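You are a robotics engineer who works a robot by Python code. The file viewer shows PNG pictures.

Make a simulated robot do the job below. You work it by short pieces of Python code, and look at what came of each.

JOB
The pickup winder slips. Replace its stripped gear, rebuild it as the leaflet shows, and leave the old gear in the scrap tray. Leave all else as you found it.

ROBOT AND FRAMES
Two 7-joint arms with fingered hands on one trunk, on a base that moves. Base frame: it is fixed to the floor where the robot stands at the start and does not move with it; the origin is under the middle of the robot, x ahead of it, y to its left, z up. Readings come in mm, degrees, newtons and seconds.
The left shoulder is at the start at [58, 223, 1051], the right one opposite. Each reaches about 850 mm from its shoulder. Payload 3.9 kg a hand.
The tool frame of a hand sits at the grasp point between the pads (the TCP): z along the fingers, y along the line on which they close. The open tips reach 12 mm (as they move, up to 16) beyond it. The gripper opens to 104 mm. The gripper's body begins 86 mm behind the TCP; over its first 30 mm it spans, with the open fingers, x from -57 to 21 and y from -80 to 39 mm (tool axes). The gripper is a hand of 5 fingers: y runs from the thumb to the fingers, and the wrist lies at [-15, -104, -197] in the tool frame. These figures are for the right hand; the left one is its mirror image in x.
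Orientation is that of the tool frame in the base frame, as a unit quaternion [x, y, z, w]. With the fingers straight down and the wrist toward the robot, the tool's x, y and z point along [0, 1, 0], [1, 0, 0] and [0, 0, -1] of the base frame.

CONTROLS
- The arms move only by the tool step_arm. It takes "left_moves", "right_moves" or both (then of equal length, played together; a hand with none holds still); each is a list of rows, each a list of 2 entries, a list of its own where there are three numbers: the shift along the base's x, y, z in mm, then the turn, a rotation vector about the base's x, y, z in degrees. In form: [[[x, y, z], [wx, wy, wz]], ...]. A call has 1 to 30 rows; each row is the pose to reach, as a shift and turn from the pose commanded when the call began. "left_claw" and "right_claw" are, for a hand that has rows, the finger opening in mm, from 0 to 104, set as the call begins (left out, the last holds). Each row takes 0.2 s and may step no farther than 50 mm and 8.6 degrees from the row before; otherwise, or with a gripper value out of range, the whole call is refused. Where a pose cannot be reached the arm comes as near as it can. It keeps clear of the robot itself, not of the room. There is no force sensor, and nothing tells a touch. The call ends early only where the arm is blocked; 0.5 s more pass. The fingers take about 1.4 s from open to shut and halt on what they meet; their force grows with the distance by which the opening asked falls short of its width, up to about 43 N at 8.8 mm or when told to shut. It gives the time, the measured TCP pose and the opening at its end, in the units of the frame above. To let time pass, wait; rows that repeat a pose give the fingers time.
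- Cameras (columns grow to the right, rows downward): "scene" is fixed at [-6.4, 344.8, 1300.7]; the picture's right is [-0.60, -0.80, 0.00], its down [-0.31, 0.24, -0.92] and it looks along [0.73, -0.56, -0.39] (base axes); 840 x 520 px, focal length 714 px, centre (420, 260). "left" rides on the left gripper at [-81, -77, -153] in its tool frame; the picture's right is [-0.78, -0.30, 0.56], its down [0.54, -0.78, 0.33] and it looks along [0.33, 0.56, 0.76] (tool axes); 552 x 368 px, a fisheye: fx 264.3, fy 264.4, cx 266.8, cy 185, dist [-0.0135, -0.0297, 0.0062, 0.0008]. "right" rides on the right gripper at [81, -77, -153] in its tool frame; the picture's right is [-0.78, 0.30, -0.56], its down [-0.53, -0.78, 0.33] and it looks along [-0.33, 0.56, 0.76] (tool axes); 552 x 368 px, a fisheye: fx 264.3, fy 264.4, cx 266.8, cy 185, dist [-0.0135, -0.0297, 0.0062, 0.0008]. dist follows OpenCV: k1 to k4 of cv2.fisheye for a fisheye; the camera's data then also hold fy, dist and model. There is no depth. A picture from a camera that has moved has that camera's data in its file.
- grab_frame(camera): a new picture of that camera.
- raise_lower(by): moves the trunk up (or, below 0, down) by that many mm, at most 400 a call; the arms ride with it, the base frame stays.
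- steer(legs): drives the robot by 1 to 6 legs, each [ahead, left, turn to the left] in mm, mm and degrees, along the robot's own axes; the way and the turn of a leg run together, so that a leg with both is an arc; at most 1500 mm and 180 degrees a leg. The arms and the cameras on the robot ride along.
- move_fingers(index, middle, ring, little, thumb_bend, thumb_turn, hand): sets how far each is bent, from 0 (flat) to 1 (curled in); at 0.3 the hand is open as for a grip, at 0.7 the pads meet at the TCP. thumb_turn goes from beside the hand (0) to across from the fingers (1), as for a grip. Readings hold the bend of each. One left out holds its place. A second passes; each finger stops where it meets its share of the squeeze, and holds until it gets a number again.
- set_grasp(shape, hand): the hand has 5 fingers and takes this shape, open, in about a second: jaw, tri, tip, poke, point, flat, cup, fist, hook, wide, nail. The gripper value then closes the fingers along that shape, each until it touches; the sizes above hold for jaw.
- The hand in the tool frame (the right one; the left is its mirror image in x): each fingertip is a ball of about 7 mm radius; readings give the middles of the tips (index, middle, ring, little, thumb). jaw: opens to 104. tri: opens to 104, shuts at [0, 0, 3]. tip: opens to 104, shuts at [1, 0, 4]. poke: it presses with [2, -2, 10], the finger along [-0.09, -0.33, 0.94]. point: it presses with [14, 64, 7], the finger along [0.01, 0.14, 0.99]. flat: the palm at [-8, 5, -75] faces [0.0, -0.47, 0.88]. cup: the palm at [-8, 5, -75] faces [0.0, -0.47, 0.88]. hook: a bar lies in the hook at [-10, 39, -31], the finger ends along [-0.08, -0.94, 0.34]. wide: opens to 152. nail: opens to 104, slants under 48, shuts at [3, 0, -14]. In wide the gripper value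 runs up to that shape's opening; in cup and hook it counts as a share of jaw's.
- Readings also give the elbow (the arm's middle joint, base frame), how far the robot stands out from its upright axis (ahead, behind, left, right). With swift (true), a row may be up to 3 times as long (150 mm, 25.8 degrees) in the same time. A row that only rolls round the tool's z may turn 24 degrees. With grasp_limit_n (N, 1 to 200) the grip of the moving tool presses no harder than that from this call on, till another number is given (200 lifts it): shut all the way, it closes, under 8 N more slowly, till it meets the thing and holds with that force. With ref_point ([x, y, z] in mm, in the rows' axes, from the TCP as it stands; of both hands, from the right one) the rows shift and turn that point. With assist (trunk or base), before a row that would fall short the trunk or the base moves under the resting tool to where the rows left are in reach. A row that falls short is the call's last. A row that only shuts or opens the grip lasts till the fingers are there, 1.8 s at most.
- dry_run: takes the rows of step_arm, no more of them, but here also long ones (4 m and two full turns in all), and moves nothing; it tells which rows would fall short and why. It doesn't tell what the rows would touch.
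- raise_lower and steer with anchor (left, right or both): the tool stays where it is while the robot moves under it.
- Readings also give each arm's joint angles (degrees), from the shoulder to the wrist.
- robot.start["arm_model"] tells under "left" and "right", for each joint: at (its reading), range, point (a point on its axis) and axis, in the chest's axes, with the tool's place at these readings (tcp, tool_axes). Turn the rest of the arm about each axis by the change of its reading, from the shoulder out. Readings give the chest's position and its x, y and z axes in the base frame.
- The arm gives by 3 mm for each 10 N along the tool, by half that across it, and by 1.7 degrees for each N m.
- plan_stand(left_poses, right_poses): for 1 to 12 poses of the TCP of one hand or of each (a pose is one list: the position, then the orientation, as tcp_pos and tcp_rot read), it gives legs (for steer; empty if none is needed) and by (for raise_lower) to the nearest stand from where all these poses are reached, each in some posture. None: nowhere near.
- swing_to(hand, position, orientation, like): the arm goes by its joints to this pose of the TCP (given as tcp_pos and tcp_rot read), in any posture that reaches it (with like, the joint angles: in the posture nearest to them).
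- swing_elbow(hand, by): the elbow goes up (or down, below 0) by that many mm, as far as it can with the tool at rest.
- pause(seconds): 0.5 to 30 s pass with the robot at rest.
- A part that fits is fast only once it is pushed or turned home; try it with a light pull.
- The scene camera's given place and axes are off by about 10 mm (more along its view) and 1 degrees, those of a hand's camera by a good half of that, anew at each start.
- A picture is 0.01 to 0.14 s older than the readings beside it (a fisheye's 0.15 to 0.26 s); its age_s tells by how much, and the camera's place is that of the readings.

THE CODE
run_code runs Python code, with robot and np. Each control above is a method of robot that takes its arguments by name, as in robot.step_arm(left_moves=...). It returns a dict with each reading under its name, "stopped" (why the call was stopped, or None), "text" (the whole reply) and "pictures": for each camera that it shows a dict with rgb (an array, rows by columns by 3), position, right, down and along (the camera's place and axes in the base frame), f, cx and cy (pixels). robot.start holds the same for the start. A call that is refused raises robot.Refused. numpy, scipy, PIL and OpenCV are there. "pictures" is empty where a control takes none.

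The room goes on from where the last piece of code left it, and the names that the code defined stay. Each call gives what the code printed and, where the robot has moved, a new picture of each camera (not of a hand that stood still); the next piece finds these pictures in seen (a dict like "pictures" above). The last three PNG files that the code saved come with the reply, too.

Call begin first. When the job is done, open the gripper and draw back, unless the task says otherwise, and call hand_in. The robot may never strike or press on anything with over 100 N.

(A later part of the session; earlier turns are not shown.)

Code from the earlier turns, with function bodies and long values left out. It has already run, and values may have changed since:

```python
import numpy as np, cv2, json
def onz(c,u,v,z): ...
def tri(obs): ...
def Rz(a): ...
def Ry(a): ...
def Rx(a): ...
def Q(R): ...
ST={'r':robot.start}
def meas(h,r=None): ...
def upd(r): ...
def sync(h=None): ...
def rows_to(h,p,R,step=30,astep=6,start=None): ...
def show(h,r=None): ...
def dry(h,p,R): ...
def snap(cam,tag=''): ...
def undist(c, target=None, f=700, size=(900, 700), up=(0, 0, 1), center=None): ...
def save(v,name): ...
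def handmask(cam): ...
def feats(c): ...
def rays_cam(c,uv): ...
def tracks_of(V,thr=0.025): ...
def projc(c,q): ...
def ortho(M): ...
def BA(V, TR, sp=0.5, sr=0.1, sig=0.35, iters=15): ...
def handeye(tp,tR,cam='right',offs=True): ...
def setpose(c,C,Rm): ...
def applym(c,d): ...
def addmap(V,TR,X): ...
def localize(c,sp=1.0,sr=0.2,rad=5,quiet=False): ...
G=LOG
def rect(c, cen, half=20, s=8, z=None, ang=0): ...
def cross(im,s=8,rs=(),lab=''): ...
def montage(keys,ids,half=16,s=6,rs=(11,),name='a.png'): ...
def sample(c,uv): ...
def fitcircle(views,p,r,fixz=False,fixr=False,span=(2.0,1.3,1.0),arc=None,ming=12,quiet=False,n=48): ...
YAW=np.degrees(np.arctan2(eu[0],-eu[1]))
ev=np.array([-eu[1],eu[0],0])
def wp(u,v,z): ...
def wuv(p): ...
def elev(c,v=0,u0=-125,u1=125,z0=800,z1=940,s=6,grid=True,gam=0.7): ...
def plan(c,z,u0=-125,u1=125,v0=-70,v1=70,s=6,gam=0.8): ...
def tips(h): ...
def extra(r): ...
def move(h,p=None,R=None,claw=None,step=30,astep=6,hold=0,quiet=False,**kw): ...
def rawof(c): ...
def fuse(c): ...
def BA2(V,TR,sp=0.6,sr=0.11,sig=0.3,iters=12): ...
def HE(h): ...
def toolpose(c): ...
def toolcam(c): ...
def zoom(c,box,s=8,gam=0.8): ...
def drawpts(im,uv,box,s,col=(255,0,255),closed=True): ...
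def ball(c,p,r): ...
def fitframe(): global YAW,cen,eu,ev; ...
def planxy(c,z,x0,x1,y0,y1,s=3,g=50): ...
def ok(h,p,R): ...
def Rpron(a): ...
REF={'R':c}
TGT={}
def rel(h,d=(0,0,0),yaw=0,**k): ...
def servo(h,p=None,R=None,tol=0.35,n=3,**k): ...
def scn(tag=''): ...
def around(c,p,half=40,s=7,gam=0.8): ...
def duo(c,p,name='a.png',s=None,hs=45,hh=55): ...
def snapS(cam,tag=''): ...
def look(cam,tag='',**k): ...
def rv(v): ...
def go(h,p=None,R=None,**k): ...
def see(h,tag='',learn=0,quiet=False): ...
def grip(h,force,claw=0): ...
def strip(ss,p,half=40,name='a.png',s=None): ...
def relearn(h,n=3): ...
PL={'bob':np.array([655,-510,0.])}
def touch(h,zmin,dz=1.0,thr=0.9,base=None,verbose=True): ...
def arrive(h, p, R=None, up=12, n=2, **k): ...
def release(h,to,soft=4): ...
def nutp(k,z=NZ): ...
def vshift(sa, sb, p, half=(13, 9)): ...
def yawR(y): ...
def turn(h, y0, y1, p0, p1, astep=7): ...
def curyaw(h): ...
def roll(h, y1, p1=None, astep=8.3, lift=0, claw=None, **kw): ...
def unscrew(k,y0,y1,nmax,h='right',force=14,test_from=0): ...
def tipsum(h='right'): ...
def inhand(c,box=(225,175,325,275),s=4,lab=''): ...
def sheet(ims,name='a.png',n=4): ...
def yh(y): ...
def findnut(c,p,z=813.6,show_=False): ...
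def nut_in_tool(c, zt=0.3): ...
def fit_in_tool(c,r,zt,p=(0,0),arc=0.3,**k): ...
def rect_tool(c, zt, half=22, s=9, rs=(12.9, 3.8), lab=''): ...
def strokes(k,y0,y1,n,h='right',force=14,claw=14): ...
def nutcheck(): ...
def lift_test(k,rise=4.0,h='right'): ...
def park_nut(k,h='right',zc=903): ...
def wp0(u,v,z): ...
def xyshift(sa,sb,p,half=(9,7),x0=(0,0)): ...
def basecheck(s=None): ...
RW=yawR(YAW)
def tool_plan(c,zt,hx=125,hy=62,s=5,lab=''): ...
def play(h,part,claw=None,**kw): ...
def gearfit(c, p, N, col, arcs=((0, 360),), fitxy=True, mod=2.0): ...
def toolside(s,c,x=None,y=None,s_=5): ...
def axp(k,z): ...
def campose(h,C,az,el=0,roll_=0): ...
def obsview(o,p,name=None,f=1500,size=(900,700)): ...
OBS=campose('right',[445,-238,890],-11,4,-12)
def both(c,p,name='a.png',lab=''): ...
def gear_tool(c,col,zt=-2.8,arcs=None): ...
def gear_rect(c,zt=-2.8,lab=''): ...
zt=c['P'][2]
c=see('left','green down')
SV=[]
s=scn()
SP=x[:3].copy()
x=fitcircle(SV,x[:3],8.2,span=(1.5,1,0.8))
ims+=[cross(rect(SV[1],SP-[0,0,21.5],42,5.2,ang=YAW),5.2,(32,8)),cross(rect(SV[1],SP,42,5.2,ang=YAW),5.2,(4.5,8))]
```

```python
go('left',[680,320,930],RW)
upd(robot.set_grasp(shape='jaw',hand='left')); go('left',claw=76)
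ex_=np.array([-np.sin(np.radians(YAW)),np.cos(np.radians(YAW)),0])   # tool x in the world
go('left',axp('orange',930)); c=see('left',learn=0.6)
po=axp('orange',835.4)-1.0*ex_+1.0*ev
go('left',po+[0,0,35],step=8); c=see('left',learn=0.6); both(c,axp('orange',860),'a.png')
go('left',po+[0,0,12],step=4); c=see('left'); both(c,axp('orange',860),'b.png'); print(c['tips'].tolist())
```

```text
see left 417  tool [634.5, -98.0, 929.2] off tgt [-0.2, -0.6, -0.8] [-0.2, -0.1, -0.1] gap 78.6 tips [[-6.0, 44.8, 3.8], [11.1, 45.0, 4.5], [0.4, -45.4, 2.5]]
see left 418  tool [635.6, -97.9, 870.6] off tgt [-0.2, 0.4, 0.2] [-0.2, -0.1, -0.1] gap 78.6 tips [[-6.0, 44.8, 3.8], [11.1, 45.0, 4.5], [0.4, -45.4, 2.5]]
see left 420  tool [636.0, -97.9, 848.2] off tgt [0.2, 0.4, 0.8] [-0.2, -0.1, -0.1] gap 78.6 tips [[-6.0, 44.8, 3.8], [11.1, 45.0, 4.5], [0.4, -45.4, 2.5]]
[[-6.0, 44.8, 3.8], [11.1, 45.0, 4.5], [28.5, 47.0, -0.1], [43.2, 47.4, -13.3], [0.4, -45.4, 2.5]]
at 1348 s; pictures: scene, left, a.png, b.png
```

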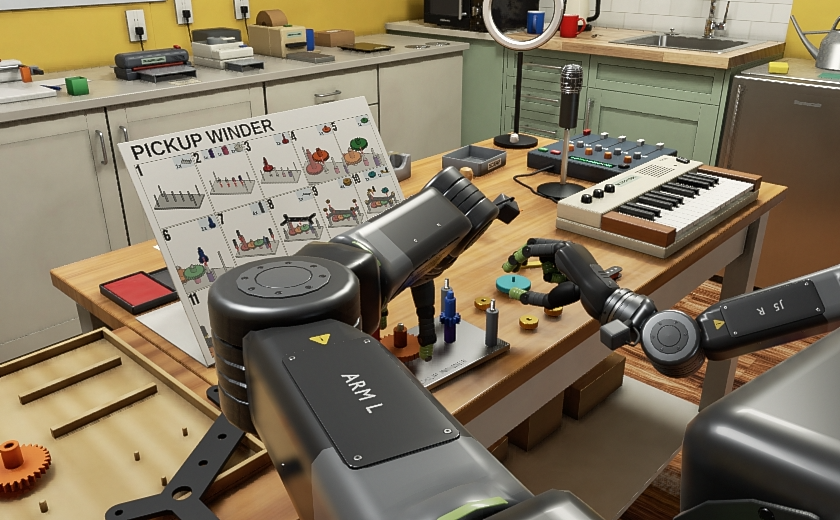

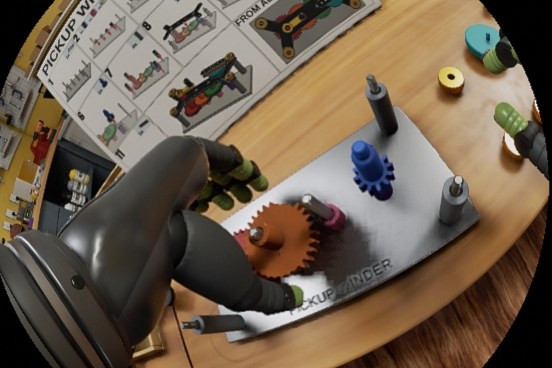

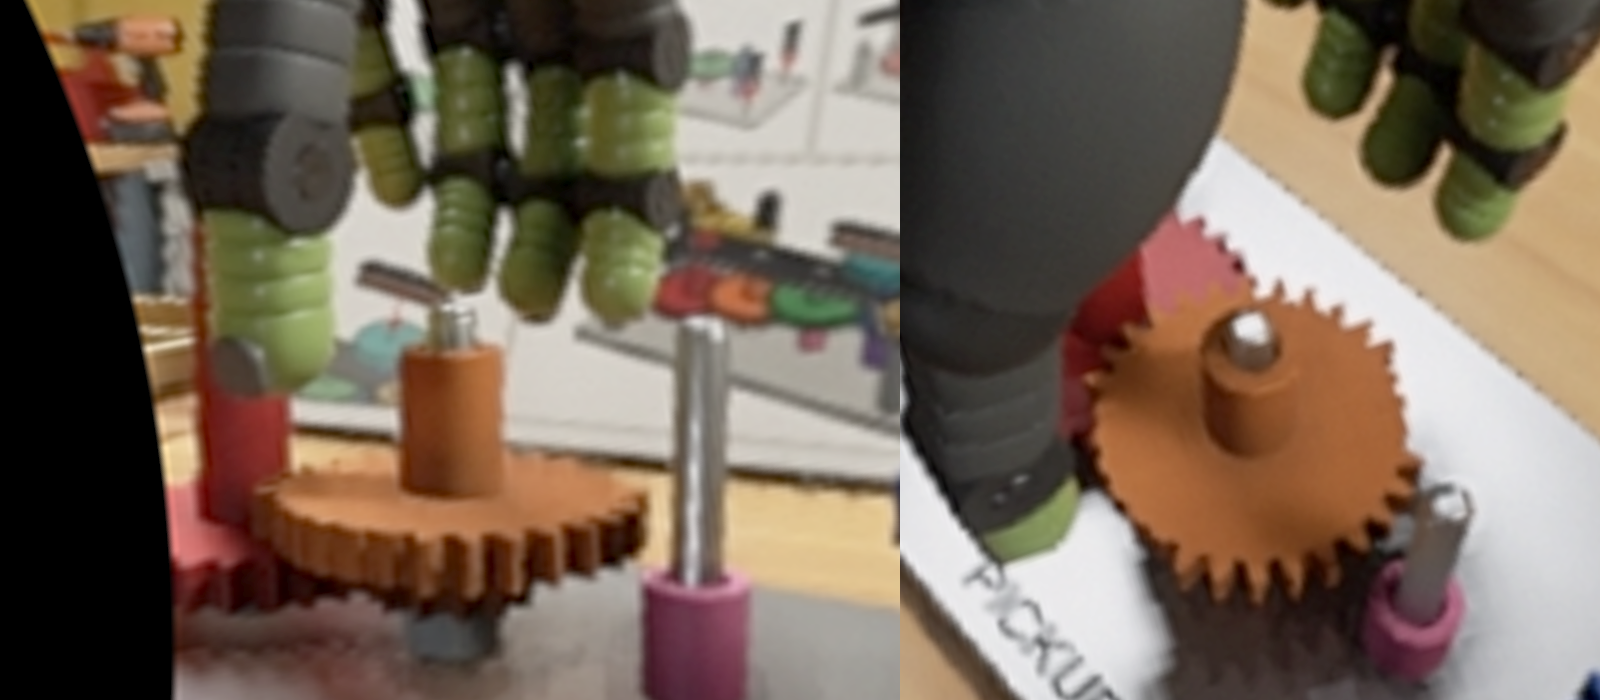

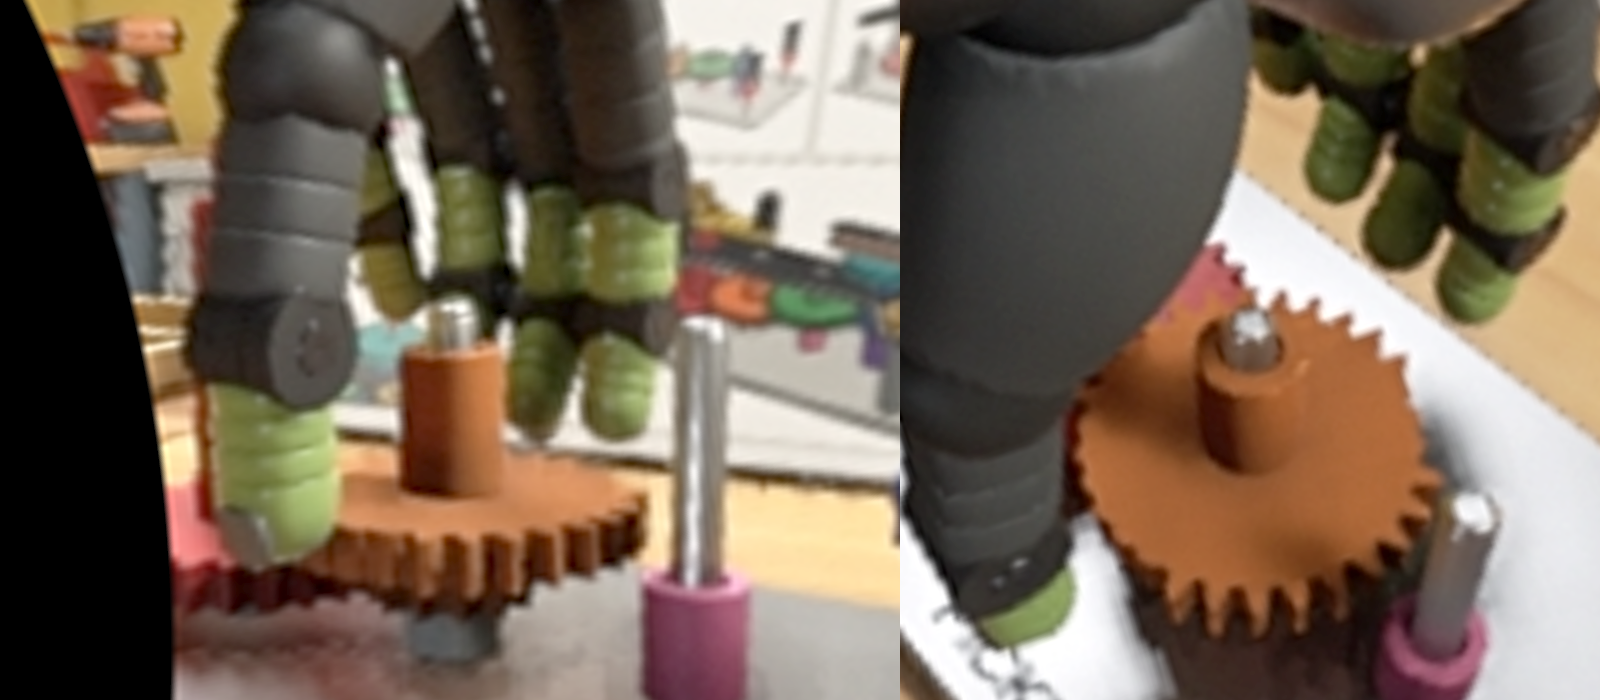

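```python
go('left',po,step=3); c=see('left')
go('left',claw=66); go('left',claw=49,grasp_limit_n=20); c=see('left','old gripped'); REF['old']=c; print(c['tips'].tolist()); ims=[gear_rect(c)]
both(c,axp('orange',845),'a.png')
rel('left',[0,0,5],step=1); c=see('left'); ims.append(gear_rect(c))
rel('left',[0,0,8],step=2); c=see('left'); ims.append(gear_rect(c)); both(c,axp('orange',845),'b.png'); sheet(ims,'c.png')
```

```text
see left 422  tool [635.5, -98.0, 835.6] off tgt [-0.3, 0.3, 0.2] [-0.2, -0.1, -0.1] gap 78.6 tips [[-6.0, 44.8, 3.8], [11.1, 45.0, 4.5], [0.4, -45.4, 2.5]]
see left 423 old gripped tool [635.3, -97.8, 835.6] off tgt [-0.5, 0.5, 0.2] [-0.2, -0.1, -0.1] gap 51.5 tips [[-6.2, 35.7, 3.9], [10.8, 34.8, 4.4], [-0.4, -33.8, 2.8]]
[[-6.2, 35.7, 3.9], [10.8, 34.8, 4.4], [28.1, 29.1, 0.8], [42.6, 30.3, -12.8], [-0.4, -33.8, 2.8]]
see left 425  tool [635.3, -97.7, 841.3] off tgt [-0.5, 0.6, 0.9] [-0.2, -0.1, -0.1] gap 51.7 tips [[-5.0, 35.2, 4.6], [11.3, 34.0, 4.0], [0.2, -33.7, 2.8]]
see left 426  tool [635.6, -97.7, 849.1] off tgt [-0.2, 0.6, 0.7] [-0.2, -0.1, -0.1] gap 51.7 tips [[-5.0, 35.2, 4.6], [11.3, 34.0, 4.0], [0.2, -33.7, 2.8]]
at 1358 s; pictures: scene, left, a.png, b.png, c.png
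```

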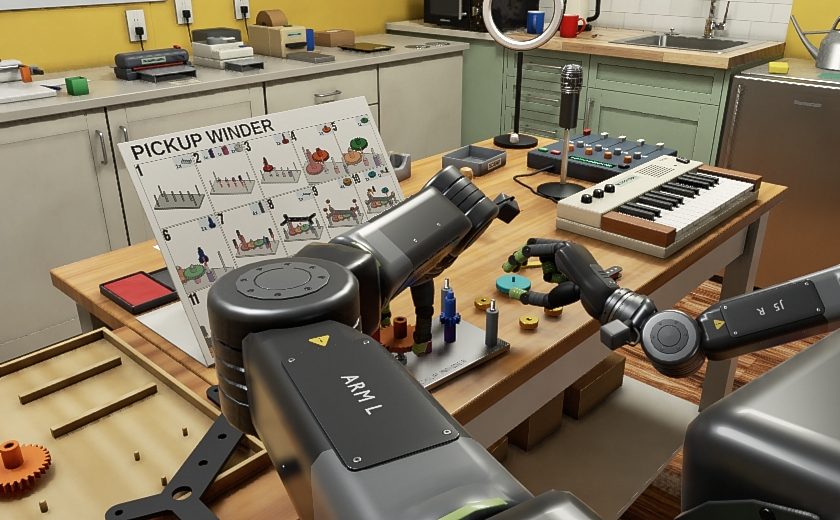

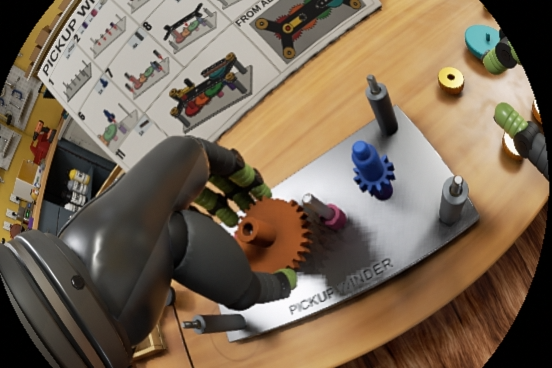

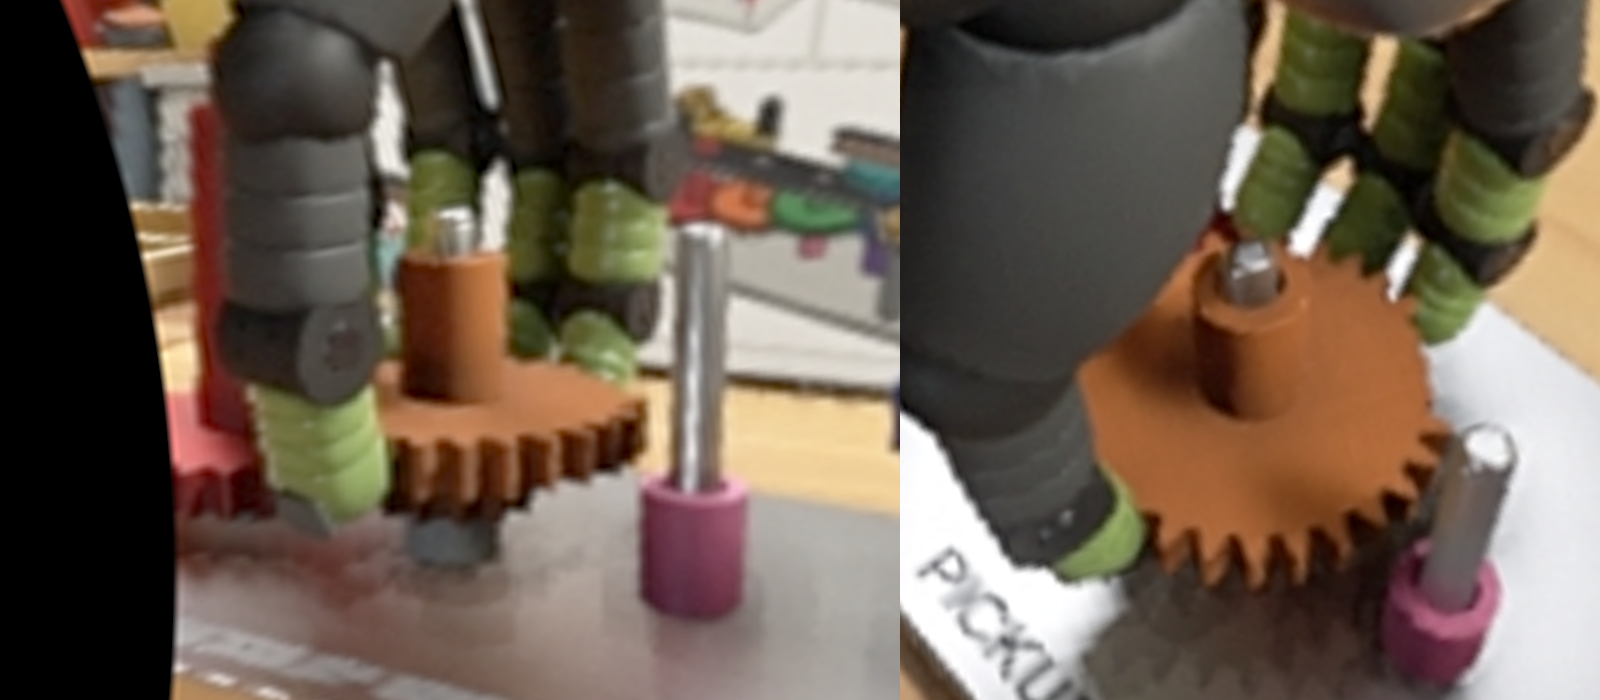

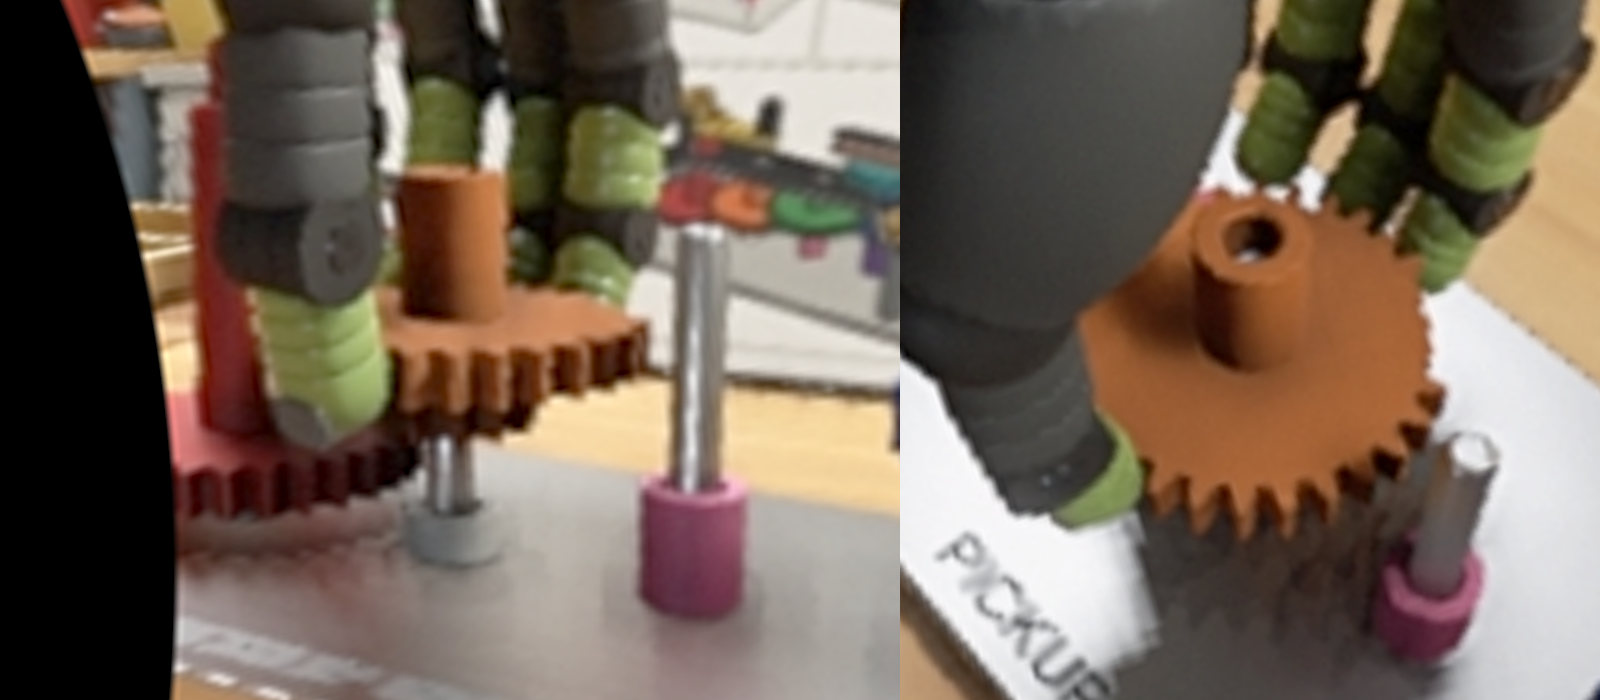

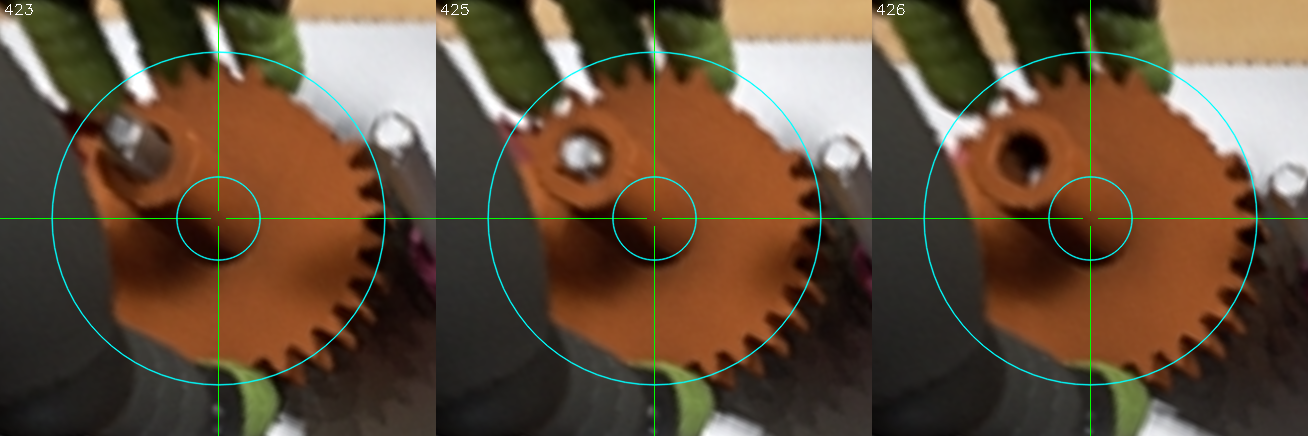

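```python
ims=[]
rel('left',[0,-0.4,42],step=3); c=see('left'); ims.append(gear_rect(c))
rel('left',[0,0,38],step=7); PL['old']=np.array([735,415,0.])
go('left',[680,160,928],step=15); c=see('left'); ims.append(gear_rect(c))
go('left',PL['old']+[0,0,900],step=15); go('left',PL['old']+[0,0,832],step=8); c=see('left',learn=0.6); ims.append(gear_rect(c))
go('left',PL['old']+[0,0,825],step=2); c=touch('left',821); zt=c['P'][2]; ims.append(gear_rect(c)); sheet(ims)
```

```text
see left 428  tool [635.5, -98.5, 891.2] off tgt [-0.4, 0.2, 0.8] [-0.1, -0.0, -0.1] gap 51.9 tips [[-6.4, 35.5, 4.4], [10.7, 34.6, 4.2], [-0.3, -32.9, 2.7]]
see left 429  tool [680.4, 160.8, 928.4] off tgt [0.4, 0.8, 0.4] [-0.1, -0.0, -0.1] gap 51.9 tips [[-6.4, 35.5, 4.4], [10.7, 34.6, 4.2], [-0.3, -32.9, 2.7]]
see left 430  tool [735.1, 415.4, 831.8] off tgt [0.1, 0.4, -0.2] [-0.2, -0.0, -0.1] gap 51.8 tips [[-6.5, 34.7, 4.1], [10.8, 33.8, 4.1], [0.0, -32.7, 3.2]]
touch [(824.0, 823.8, -0.7), (823.0, 823.4, -0.0), (822.0, 822.8, 0.4), (821.0, 822.3, 0.9)]
at 1381 s; pictures: scene, left, a.png
```

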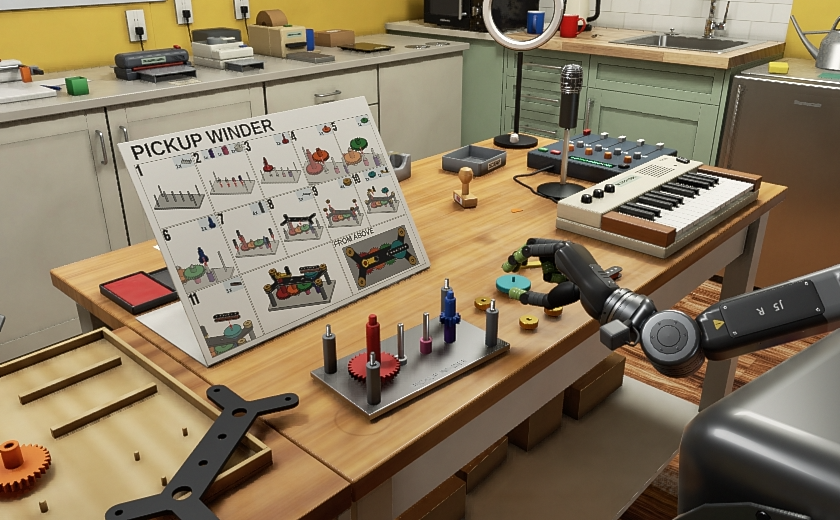

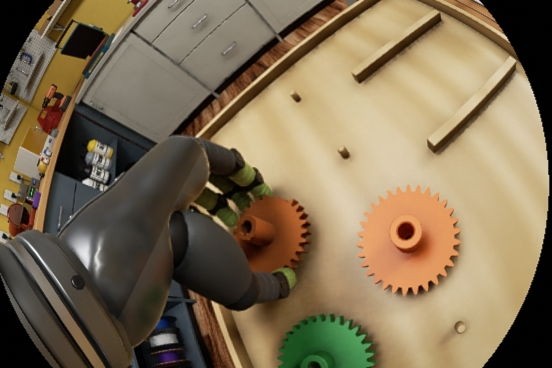

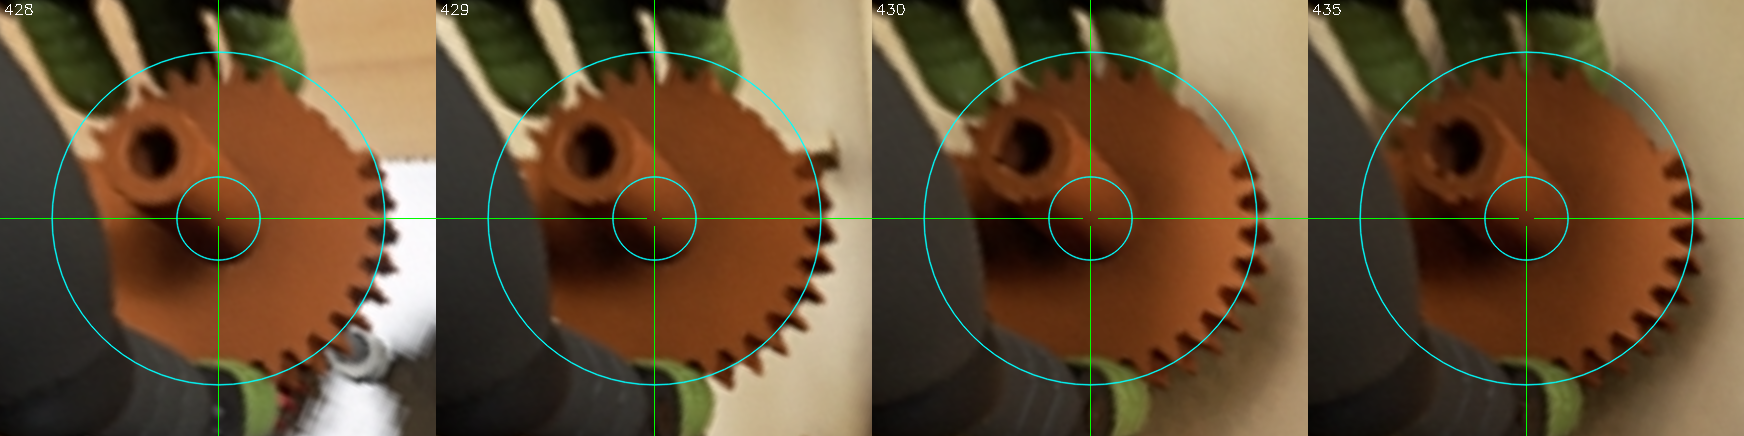

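```python
go('left',PL['old']+[0,0,822]); go('left',claw=68); go('left',PL['old']+[0,0,850],step=6); c1=see('left'); go('left',PL['old']+[0,0,880],step=12); c2=see('left')
x=fitcircle([c1,c2,c]+SV[:2],SP,8.2,span=(1.5,1,0.8)); SP=x[:3].copy()
print('spare phase',[gearfit(v,np.r_[SP[:2],825.4],30,'orange') for v in (c1,c2,c)])
ps=np.r_[SP[:2],822.6]-1.0*ex_
go('left',ps+[0,0,58],claw=72); c=arrive('left',ps,up=22); ims=[gear_rect(c)]
go('left',claw=66); go('left',claw=52,grasp_limit_n=20); c=see('left','new gripped'); ims.append(gear_rect(c)); REF['new']=c
rel('left',[0,0,5],step=1); c=see('left'); ims.append(gear_rect(c))
rel('left',[0,0,15],step=2); c=see('left'); ims.append(gear_rect(c)); sheet(ims)
```

```text
see left 436  tool [735.3, 415.7, 849.9] off tgt [0.3, 0.7, -0.1] [-0.1, 0.0, -0.1] gap 67.9 tips [[-6.7, 41.0, 4.7], [10.9, 40.1, 4.7], [0.1, -42.5, 3.1]]
see left 437  tool [735.3, 414.6, 880.3] off tgt [0.3, -0.4, 0.3] [-0.2, -0.0, -0.1] gap 67.9 tips [[-6.7, 41.0, 4.7], [10.9, 40.1, 4.7], [0.1, -42.5, 3.1]]
circle [692.31, 327.79, 847.18, 8.09] n 223 mad 0.19
spare phase [array([691.6, 328.2,  10.6]), array([692. , 327.8,  10.6]), array([692. , 327.8,  10.6])]
see left 440  tool [692.1, 326.8, 822.0] off tgt [-0.3, -0.0, -0.6] [0.2, 0.1, -0.1] gap 71.8 tips [[-6.0, 42.6, 4.0], [11.6, 43.1, 4.5], [0.7, -44.2, 3.0]]
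see left 441 new gripped tool [692.2, 326.7, 822.0] off tgt [-0.2, -0.1, -0.6] [0.2, 0.1, -0.1] gap 54.1 tips [[-5.2, 35.7, 4.0], [11.1, 36.2, 3.0], [0.7, -35.4, 2.6]]
see left 442  tool [691.5, 326.6, 827.3] off tgt [-0.9, -0.2, -0.3] [0.2, 0.1, -0.1] gap 54.9 tips [[-5.2, 35.7, 4.0], [11.1, 36.2, 3.0], [0.7, -35.4, 2.6]]
see left 443  tool [692.2, 326.9, 842.7] off tgt [-0.2, 0.1, 0.1] [0.2, 0.1, -0.1] gap 54.8 tips [[-5.2, 35.7, 4.0], [11.1, 36.2, 3.0], [0.7, -35.4, 2.6]]
at 1399 s; pictures: scene, left, a.png
```

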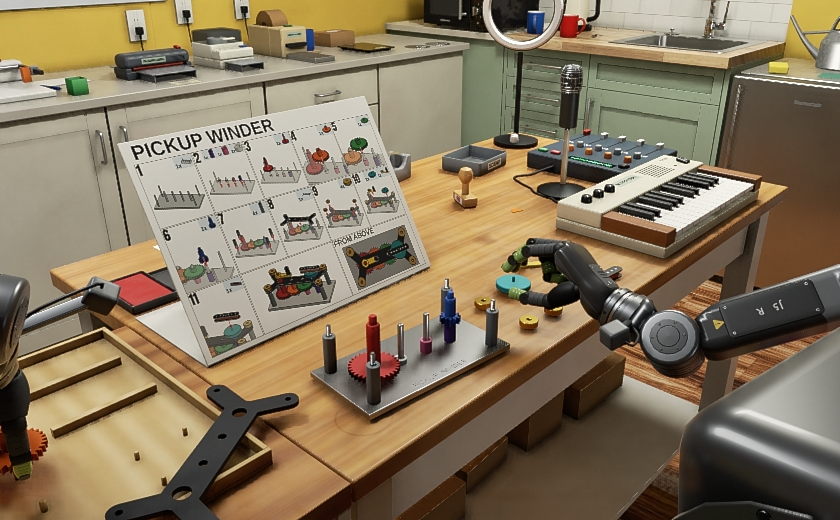

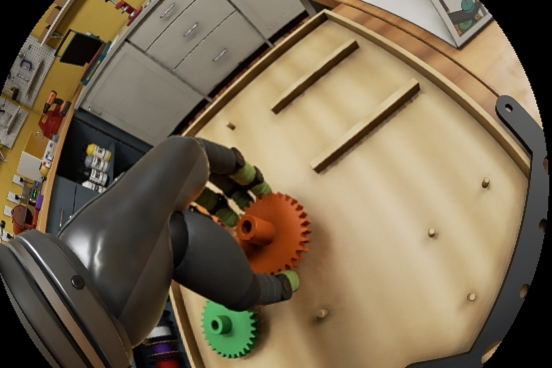

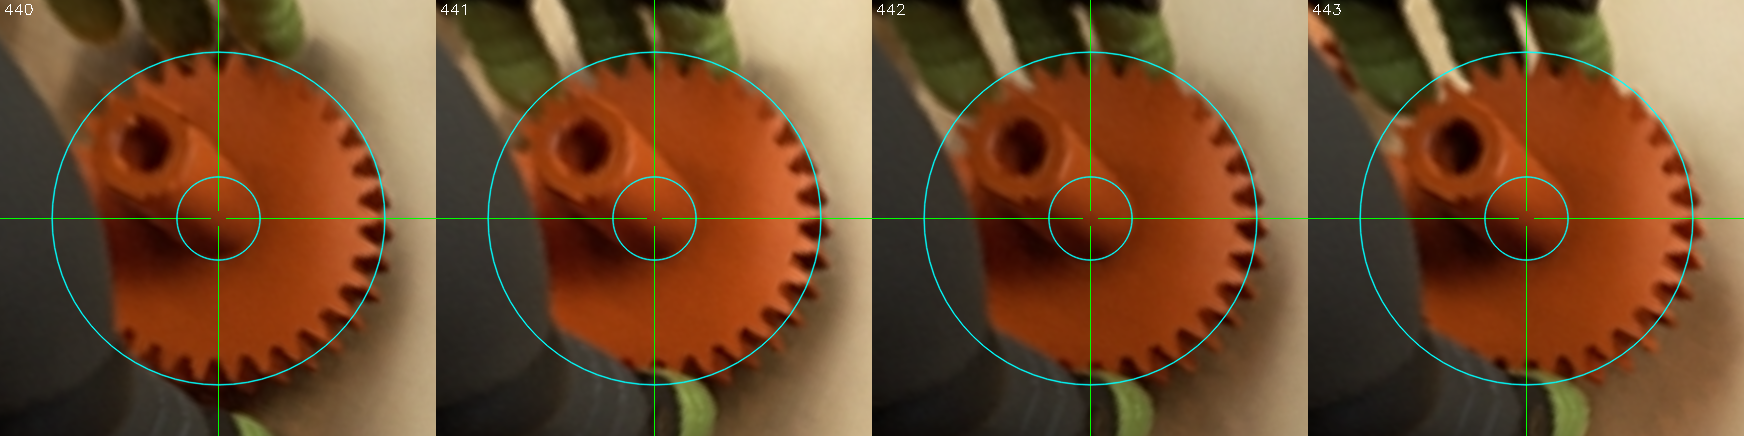

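```python
print('hub in tool',[fit_in_tool(G[i],8.2,-25.2,(1,0),arc=1.1,span=(1.5,1,0.8)) for i in (440,441,442,443)])
rel('left',[0,0,85],step=10); go('left',[665,120,930],step=15)
go('left',wp(-60,60,930),step=15); cv_=see('left')
go('left',axp('orange',930)-1.0*ex_,step=15); go('left',axp('orange',893)-1.0*ex_,step=6); c=see('left',learn=0.6)
print('hub in tool',fit_in_tool(c,8.2,-25.2,(1,0),arc=1.1,span=(1.5,1,0.8)))
print('red',gearfit(cv_,wp(-63.6,0,827.3),30,'red',((130,330),)),wp(-63.6,0,0))
o,a,b=both(c,axp('orange',878),'a.png')
save(np.hstack([cross(rect(cv_,wp(-63.6,0,827.3),45,8,ang=YAW),8,(32,)),rect_tool(c,-25.2,45,8,(8.2,4.5))]),'b.png')
```

```text
hub in tool [array([  1.1,   0.6, -25.2,   8.2]), array([  0.4,   0.3, -25.2,   8.2]), array([  0.4,   0.2, -25.2,   8.2]), array([  0.4,  -0. , -25.2,   8.2])]
see left 444  tool [690.7, -53.2, 929.3] off tgt [-0.2, 0.2, -0.7] [0.2, 0.1, -0.1] gap 54.4 tips [[-5.2, 35.7, 4.0], [11.1, 36.2, 3.0], [0.1, -35.5, 3.5]]
see left 445  tool [633.9, -97.7, 892.3] off tgt [-0.9, 0.8, -0.7] [0.2, 0.1, -0.1] gap 54.9 tips [[-5.2, 35.7, 4.0], [11.1, 36.2, 3.0], [0.1, -35.5, 3.5]]
hub in tool [  0.7  -0.2 -25.2   8.2]
red [630.5 -56.2   2.4] [630.8 -55.2   0. ]
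at 1413 s; pictures: scene, left, a.png, b.png
```

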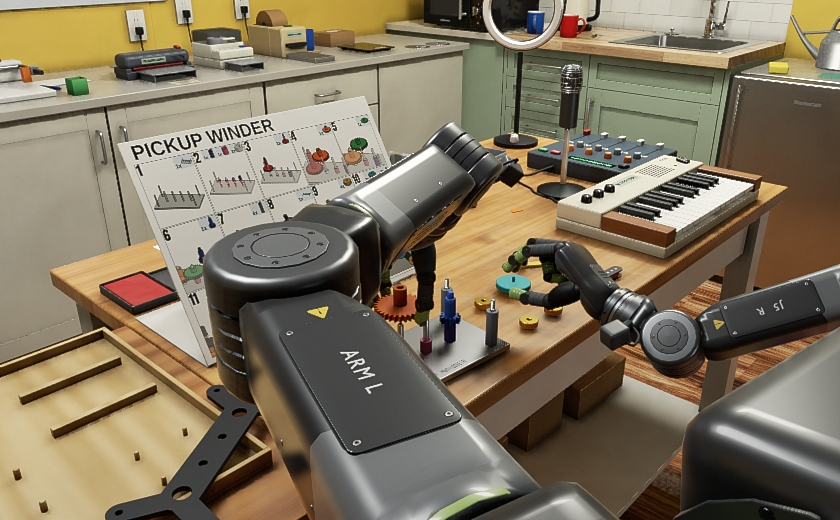

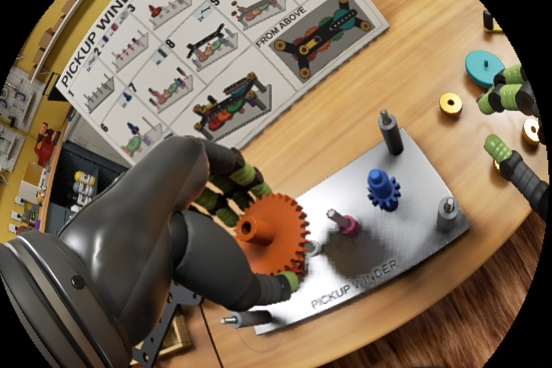

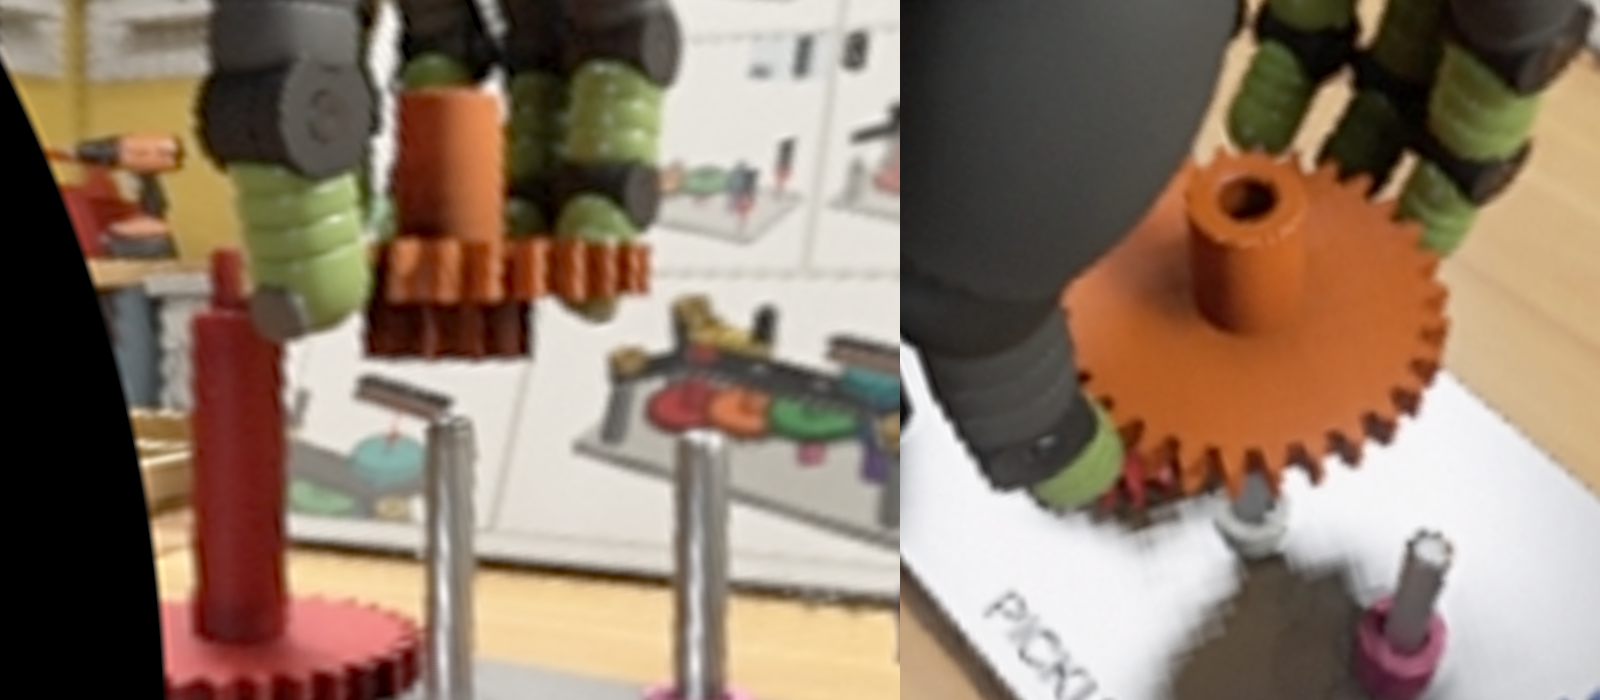

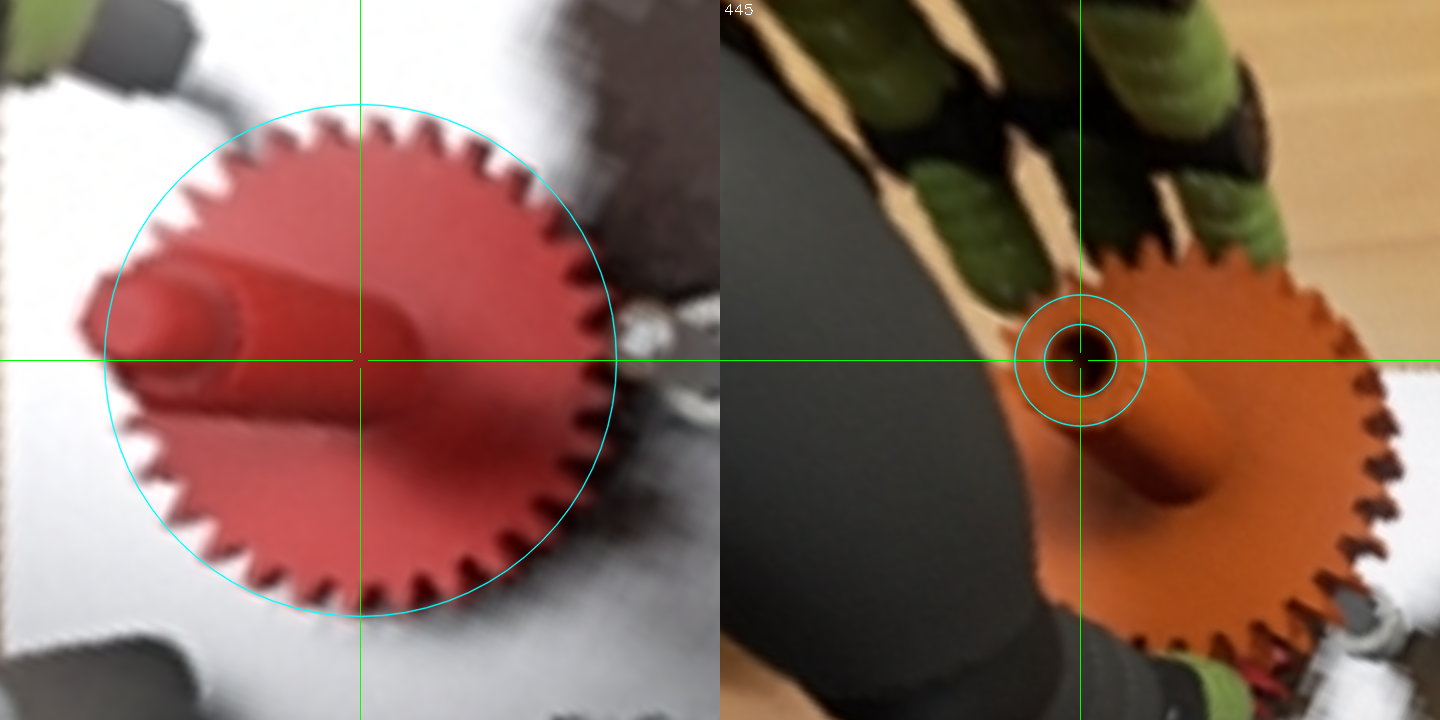

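```python
def descend(h,zs,thr=1.2,step=1.5,each=None):
    base=None
    for z in zs:
        go(h,np.r_[TGT[h][0][:2],z],step=step); c=see(h,quiet=True); e=c['P']-TGT[h][0]
        print(f"z {z}: {np.round(e,1).tolist()}",end='; ')
        if each: each(c)
        if e[2]>thr: print('CONTACT'); return False,c
    print(); return True,c
print('wheel phase',gearfit(c,c['P']+[0,0.6,3.4],30,'orange',((190,400),)))
off=np.array([0.6,-0.1,0])
go('left',axp('orange',888)-RW@off); c=see('left',learn=0.6)
okk,c=descend('left',[885.5,883.5,881.5,878,872])
both(c,axp('orange',860),'a.png');
```

```text
wheel phase [633.4 -98.6   0.4]
see left 447  tool [634.7, -97.5, 888.1] off tgt [-0.1, 0.5, 0.1] [0.2, 0.1, -0.1] gap 54.9 tips [[-5.2, 35.7, 4.0], [11.1, 36.2, 3.0], [0.1, -35.5, 3.5]]
z 885.5: [-0.0, 0.2, -0.7]; z 883.5: [-0.4, 0.2, -0.1]; z 881.5: [0.1, -0.4, 0.5]; z 878: [-0.5, -0.1, 0.0]; z 872: [-0.4, -0.2, 0.5];
at 1422 s; pictures: scene, left, a.png
```

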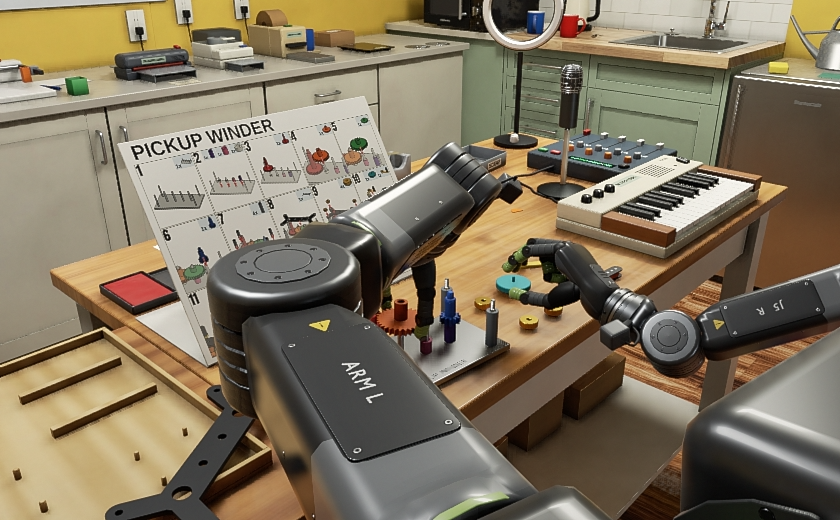

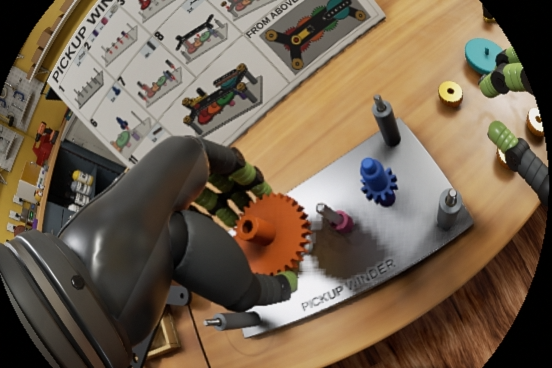

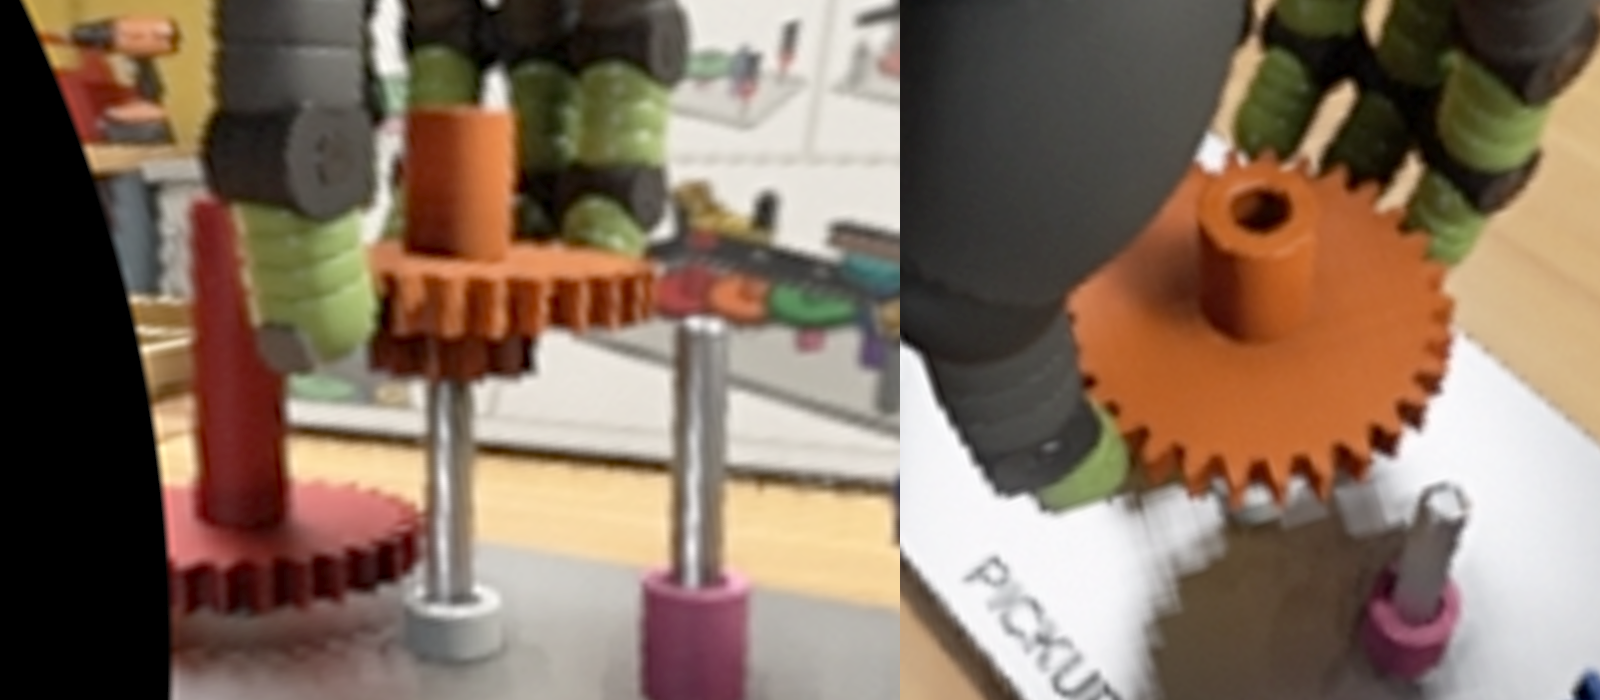

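```python
import inspect
okk,c=descend('left',[864,856,850,847],step=4)
o,a,b=both(c,axp('orange',838))
print(c['tips'],ST['r']['left_finger_gap'])
```

```text
z 864: [0.1, -0.0, -0.0]; z 856: [-0.1, 0.0, 0.5]; z 850: [-0.4, -0.2, 0.8]; z 847: [0.0, 0.1, 0.5]; 
[[ -6.8  34.8   3.8]
 [ 11.7  36.1   3.6]
 [ 26.8  29.    0.2]
 [ 42.4  32.4 -12.6]
 [  0.1 -35.5   3.5]] 54.7
at 1427 s; pictures: scene, left, a.png
```

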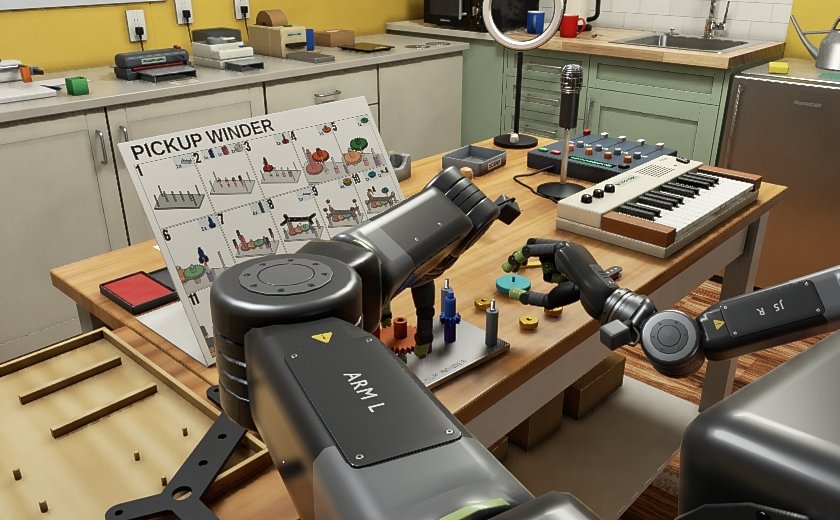

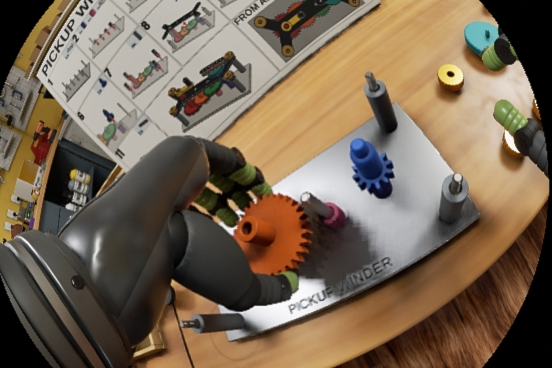

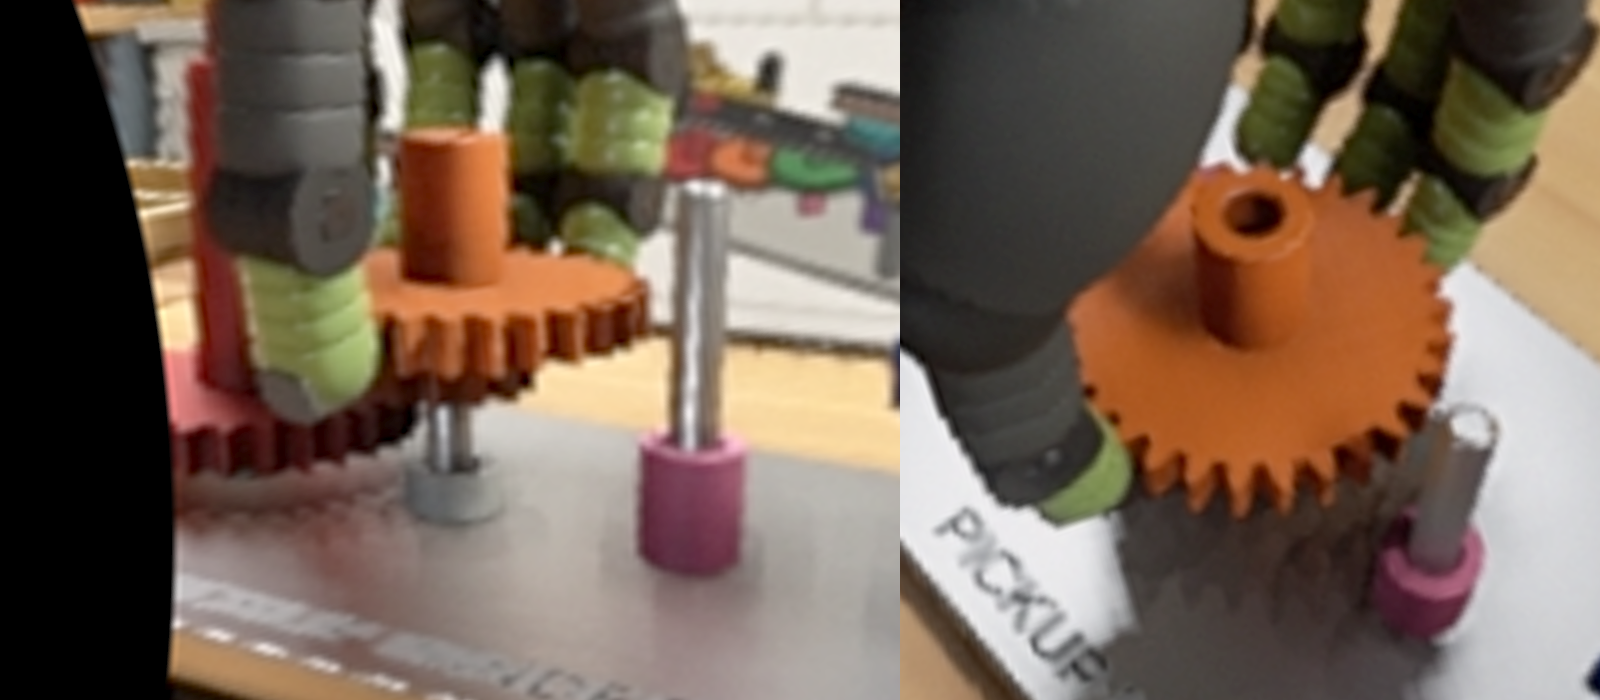

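```python
okk,c=descend('left',[845.5,844.5,843.5,842.5,841.5],thr=1.5)
o,a,b=both(c,axp('orange',838))
print(c['tips'],ST['r']['left_finger_gap'])
```

```text
z 845.5: [0.0, 0.3, 0.2]; z 844.5: [0.1, 0.3, 0.9]; z 843.5: [-0.5, -0.0, 0.4]; z 842.5: [-0.2, -0.2, 0.2]; z 841.5: [-0.6, -0.1, 0.7]; 
[[ -5.8  35.8   4.7]
 [ 11.   35.6   4.2]
 [ 26.8  29.    0.2]
 [ 42.4  32.4 -12.6]
 [ -0.1 -36.3   2.6]] 54.7
at 1432 s; pictures: scene, left, a.png
```

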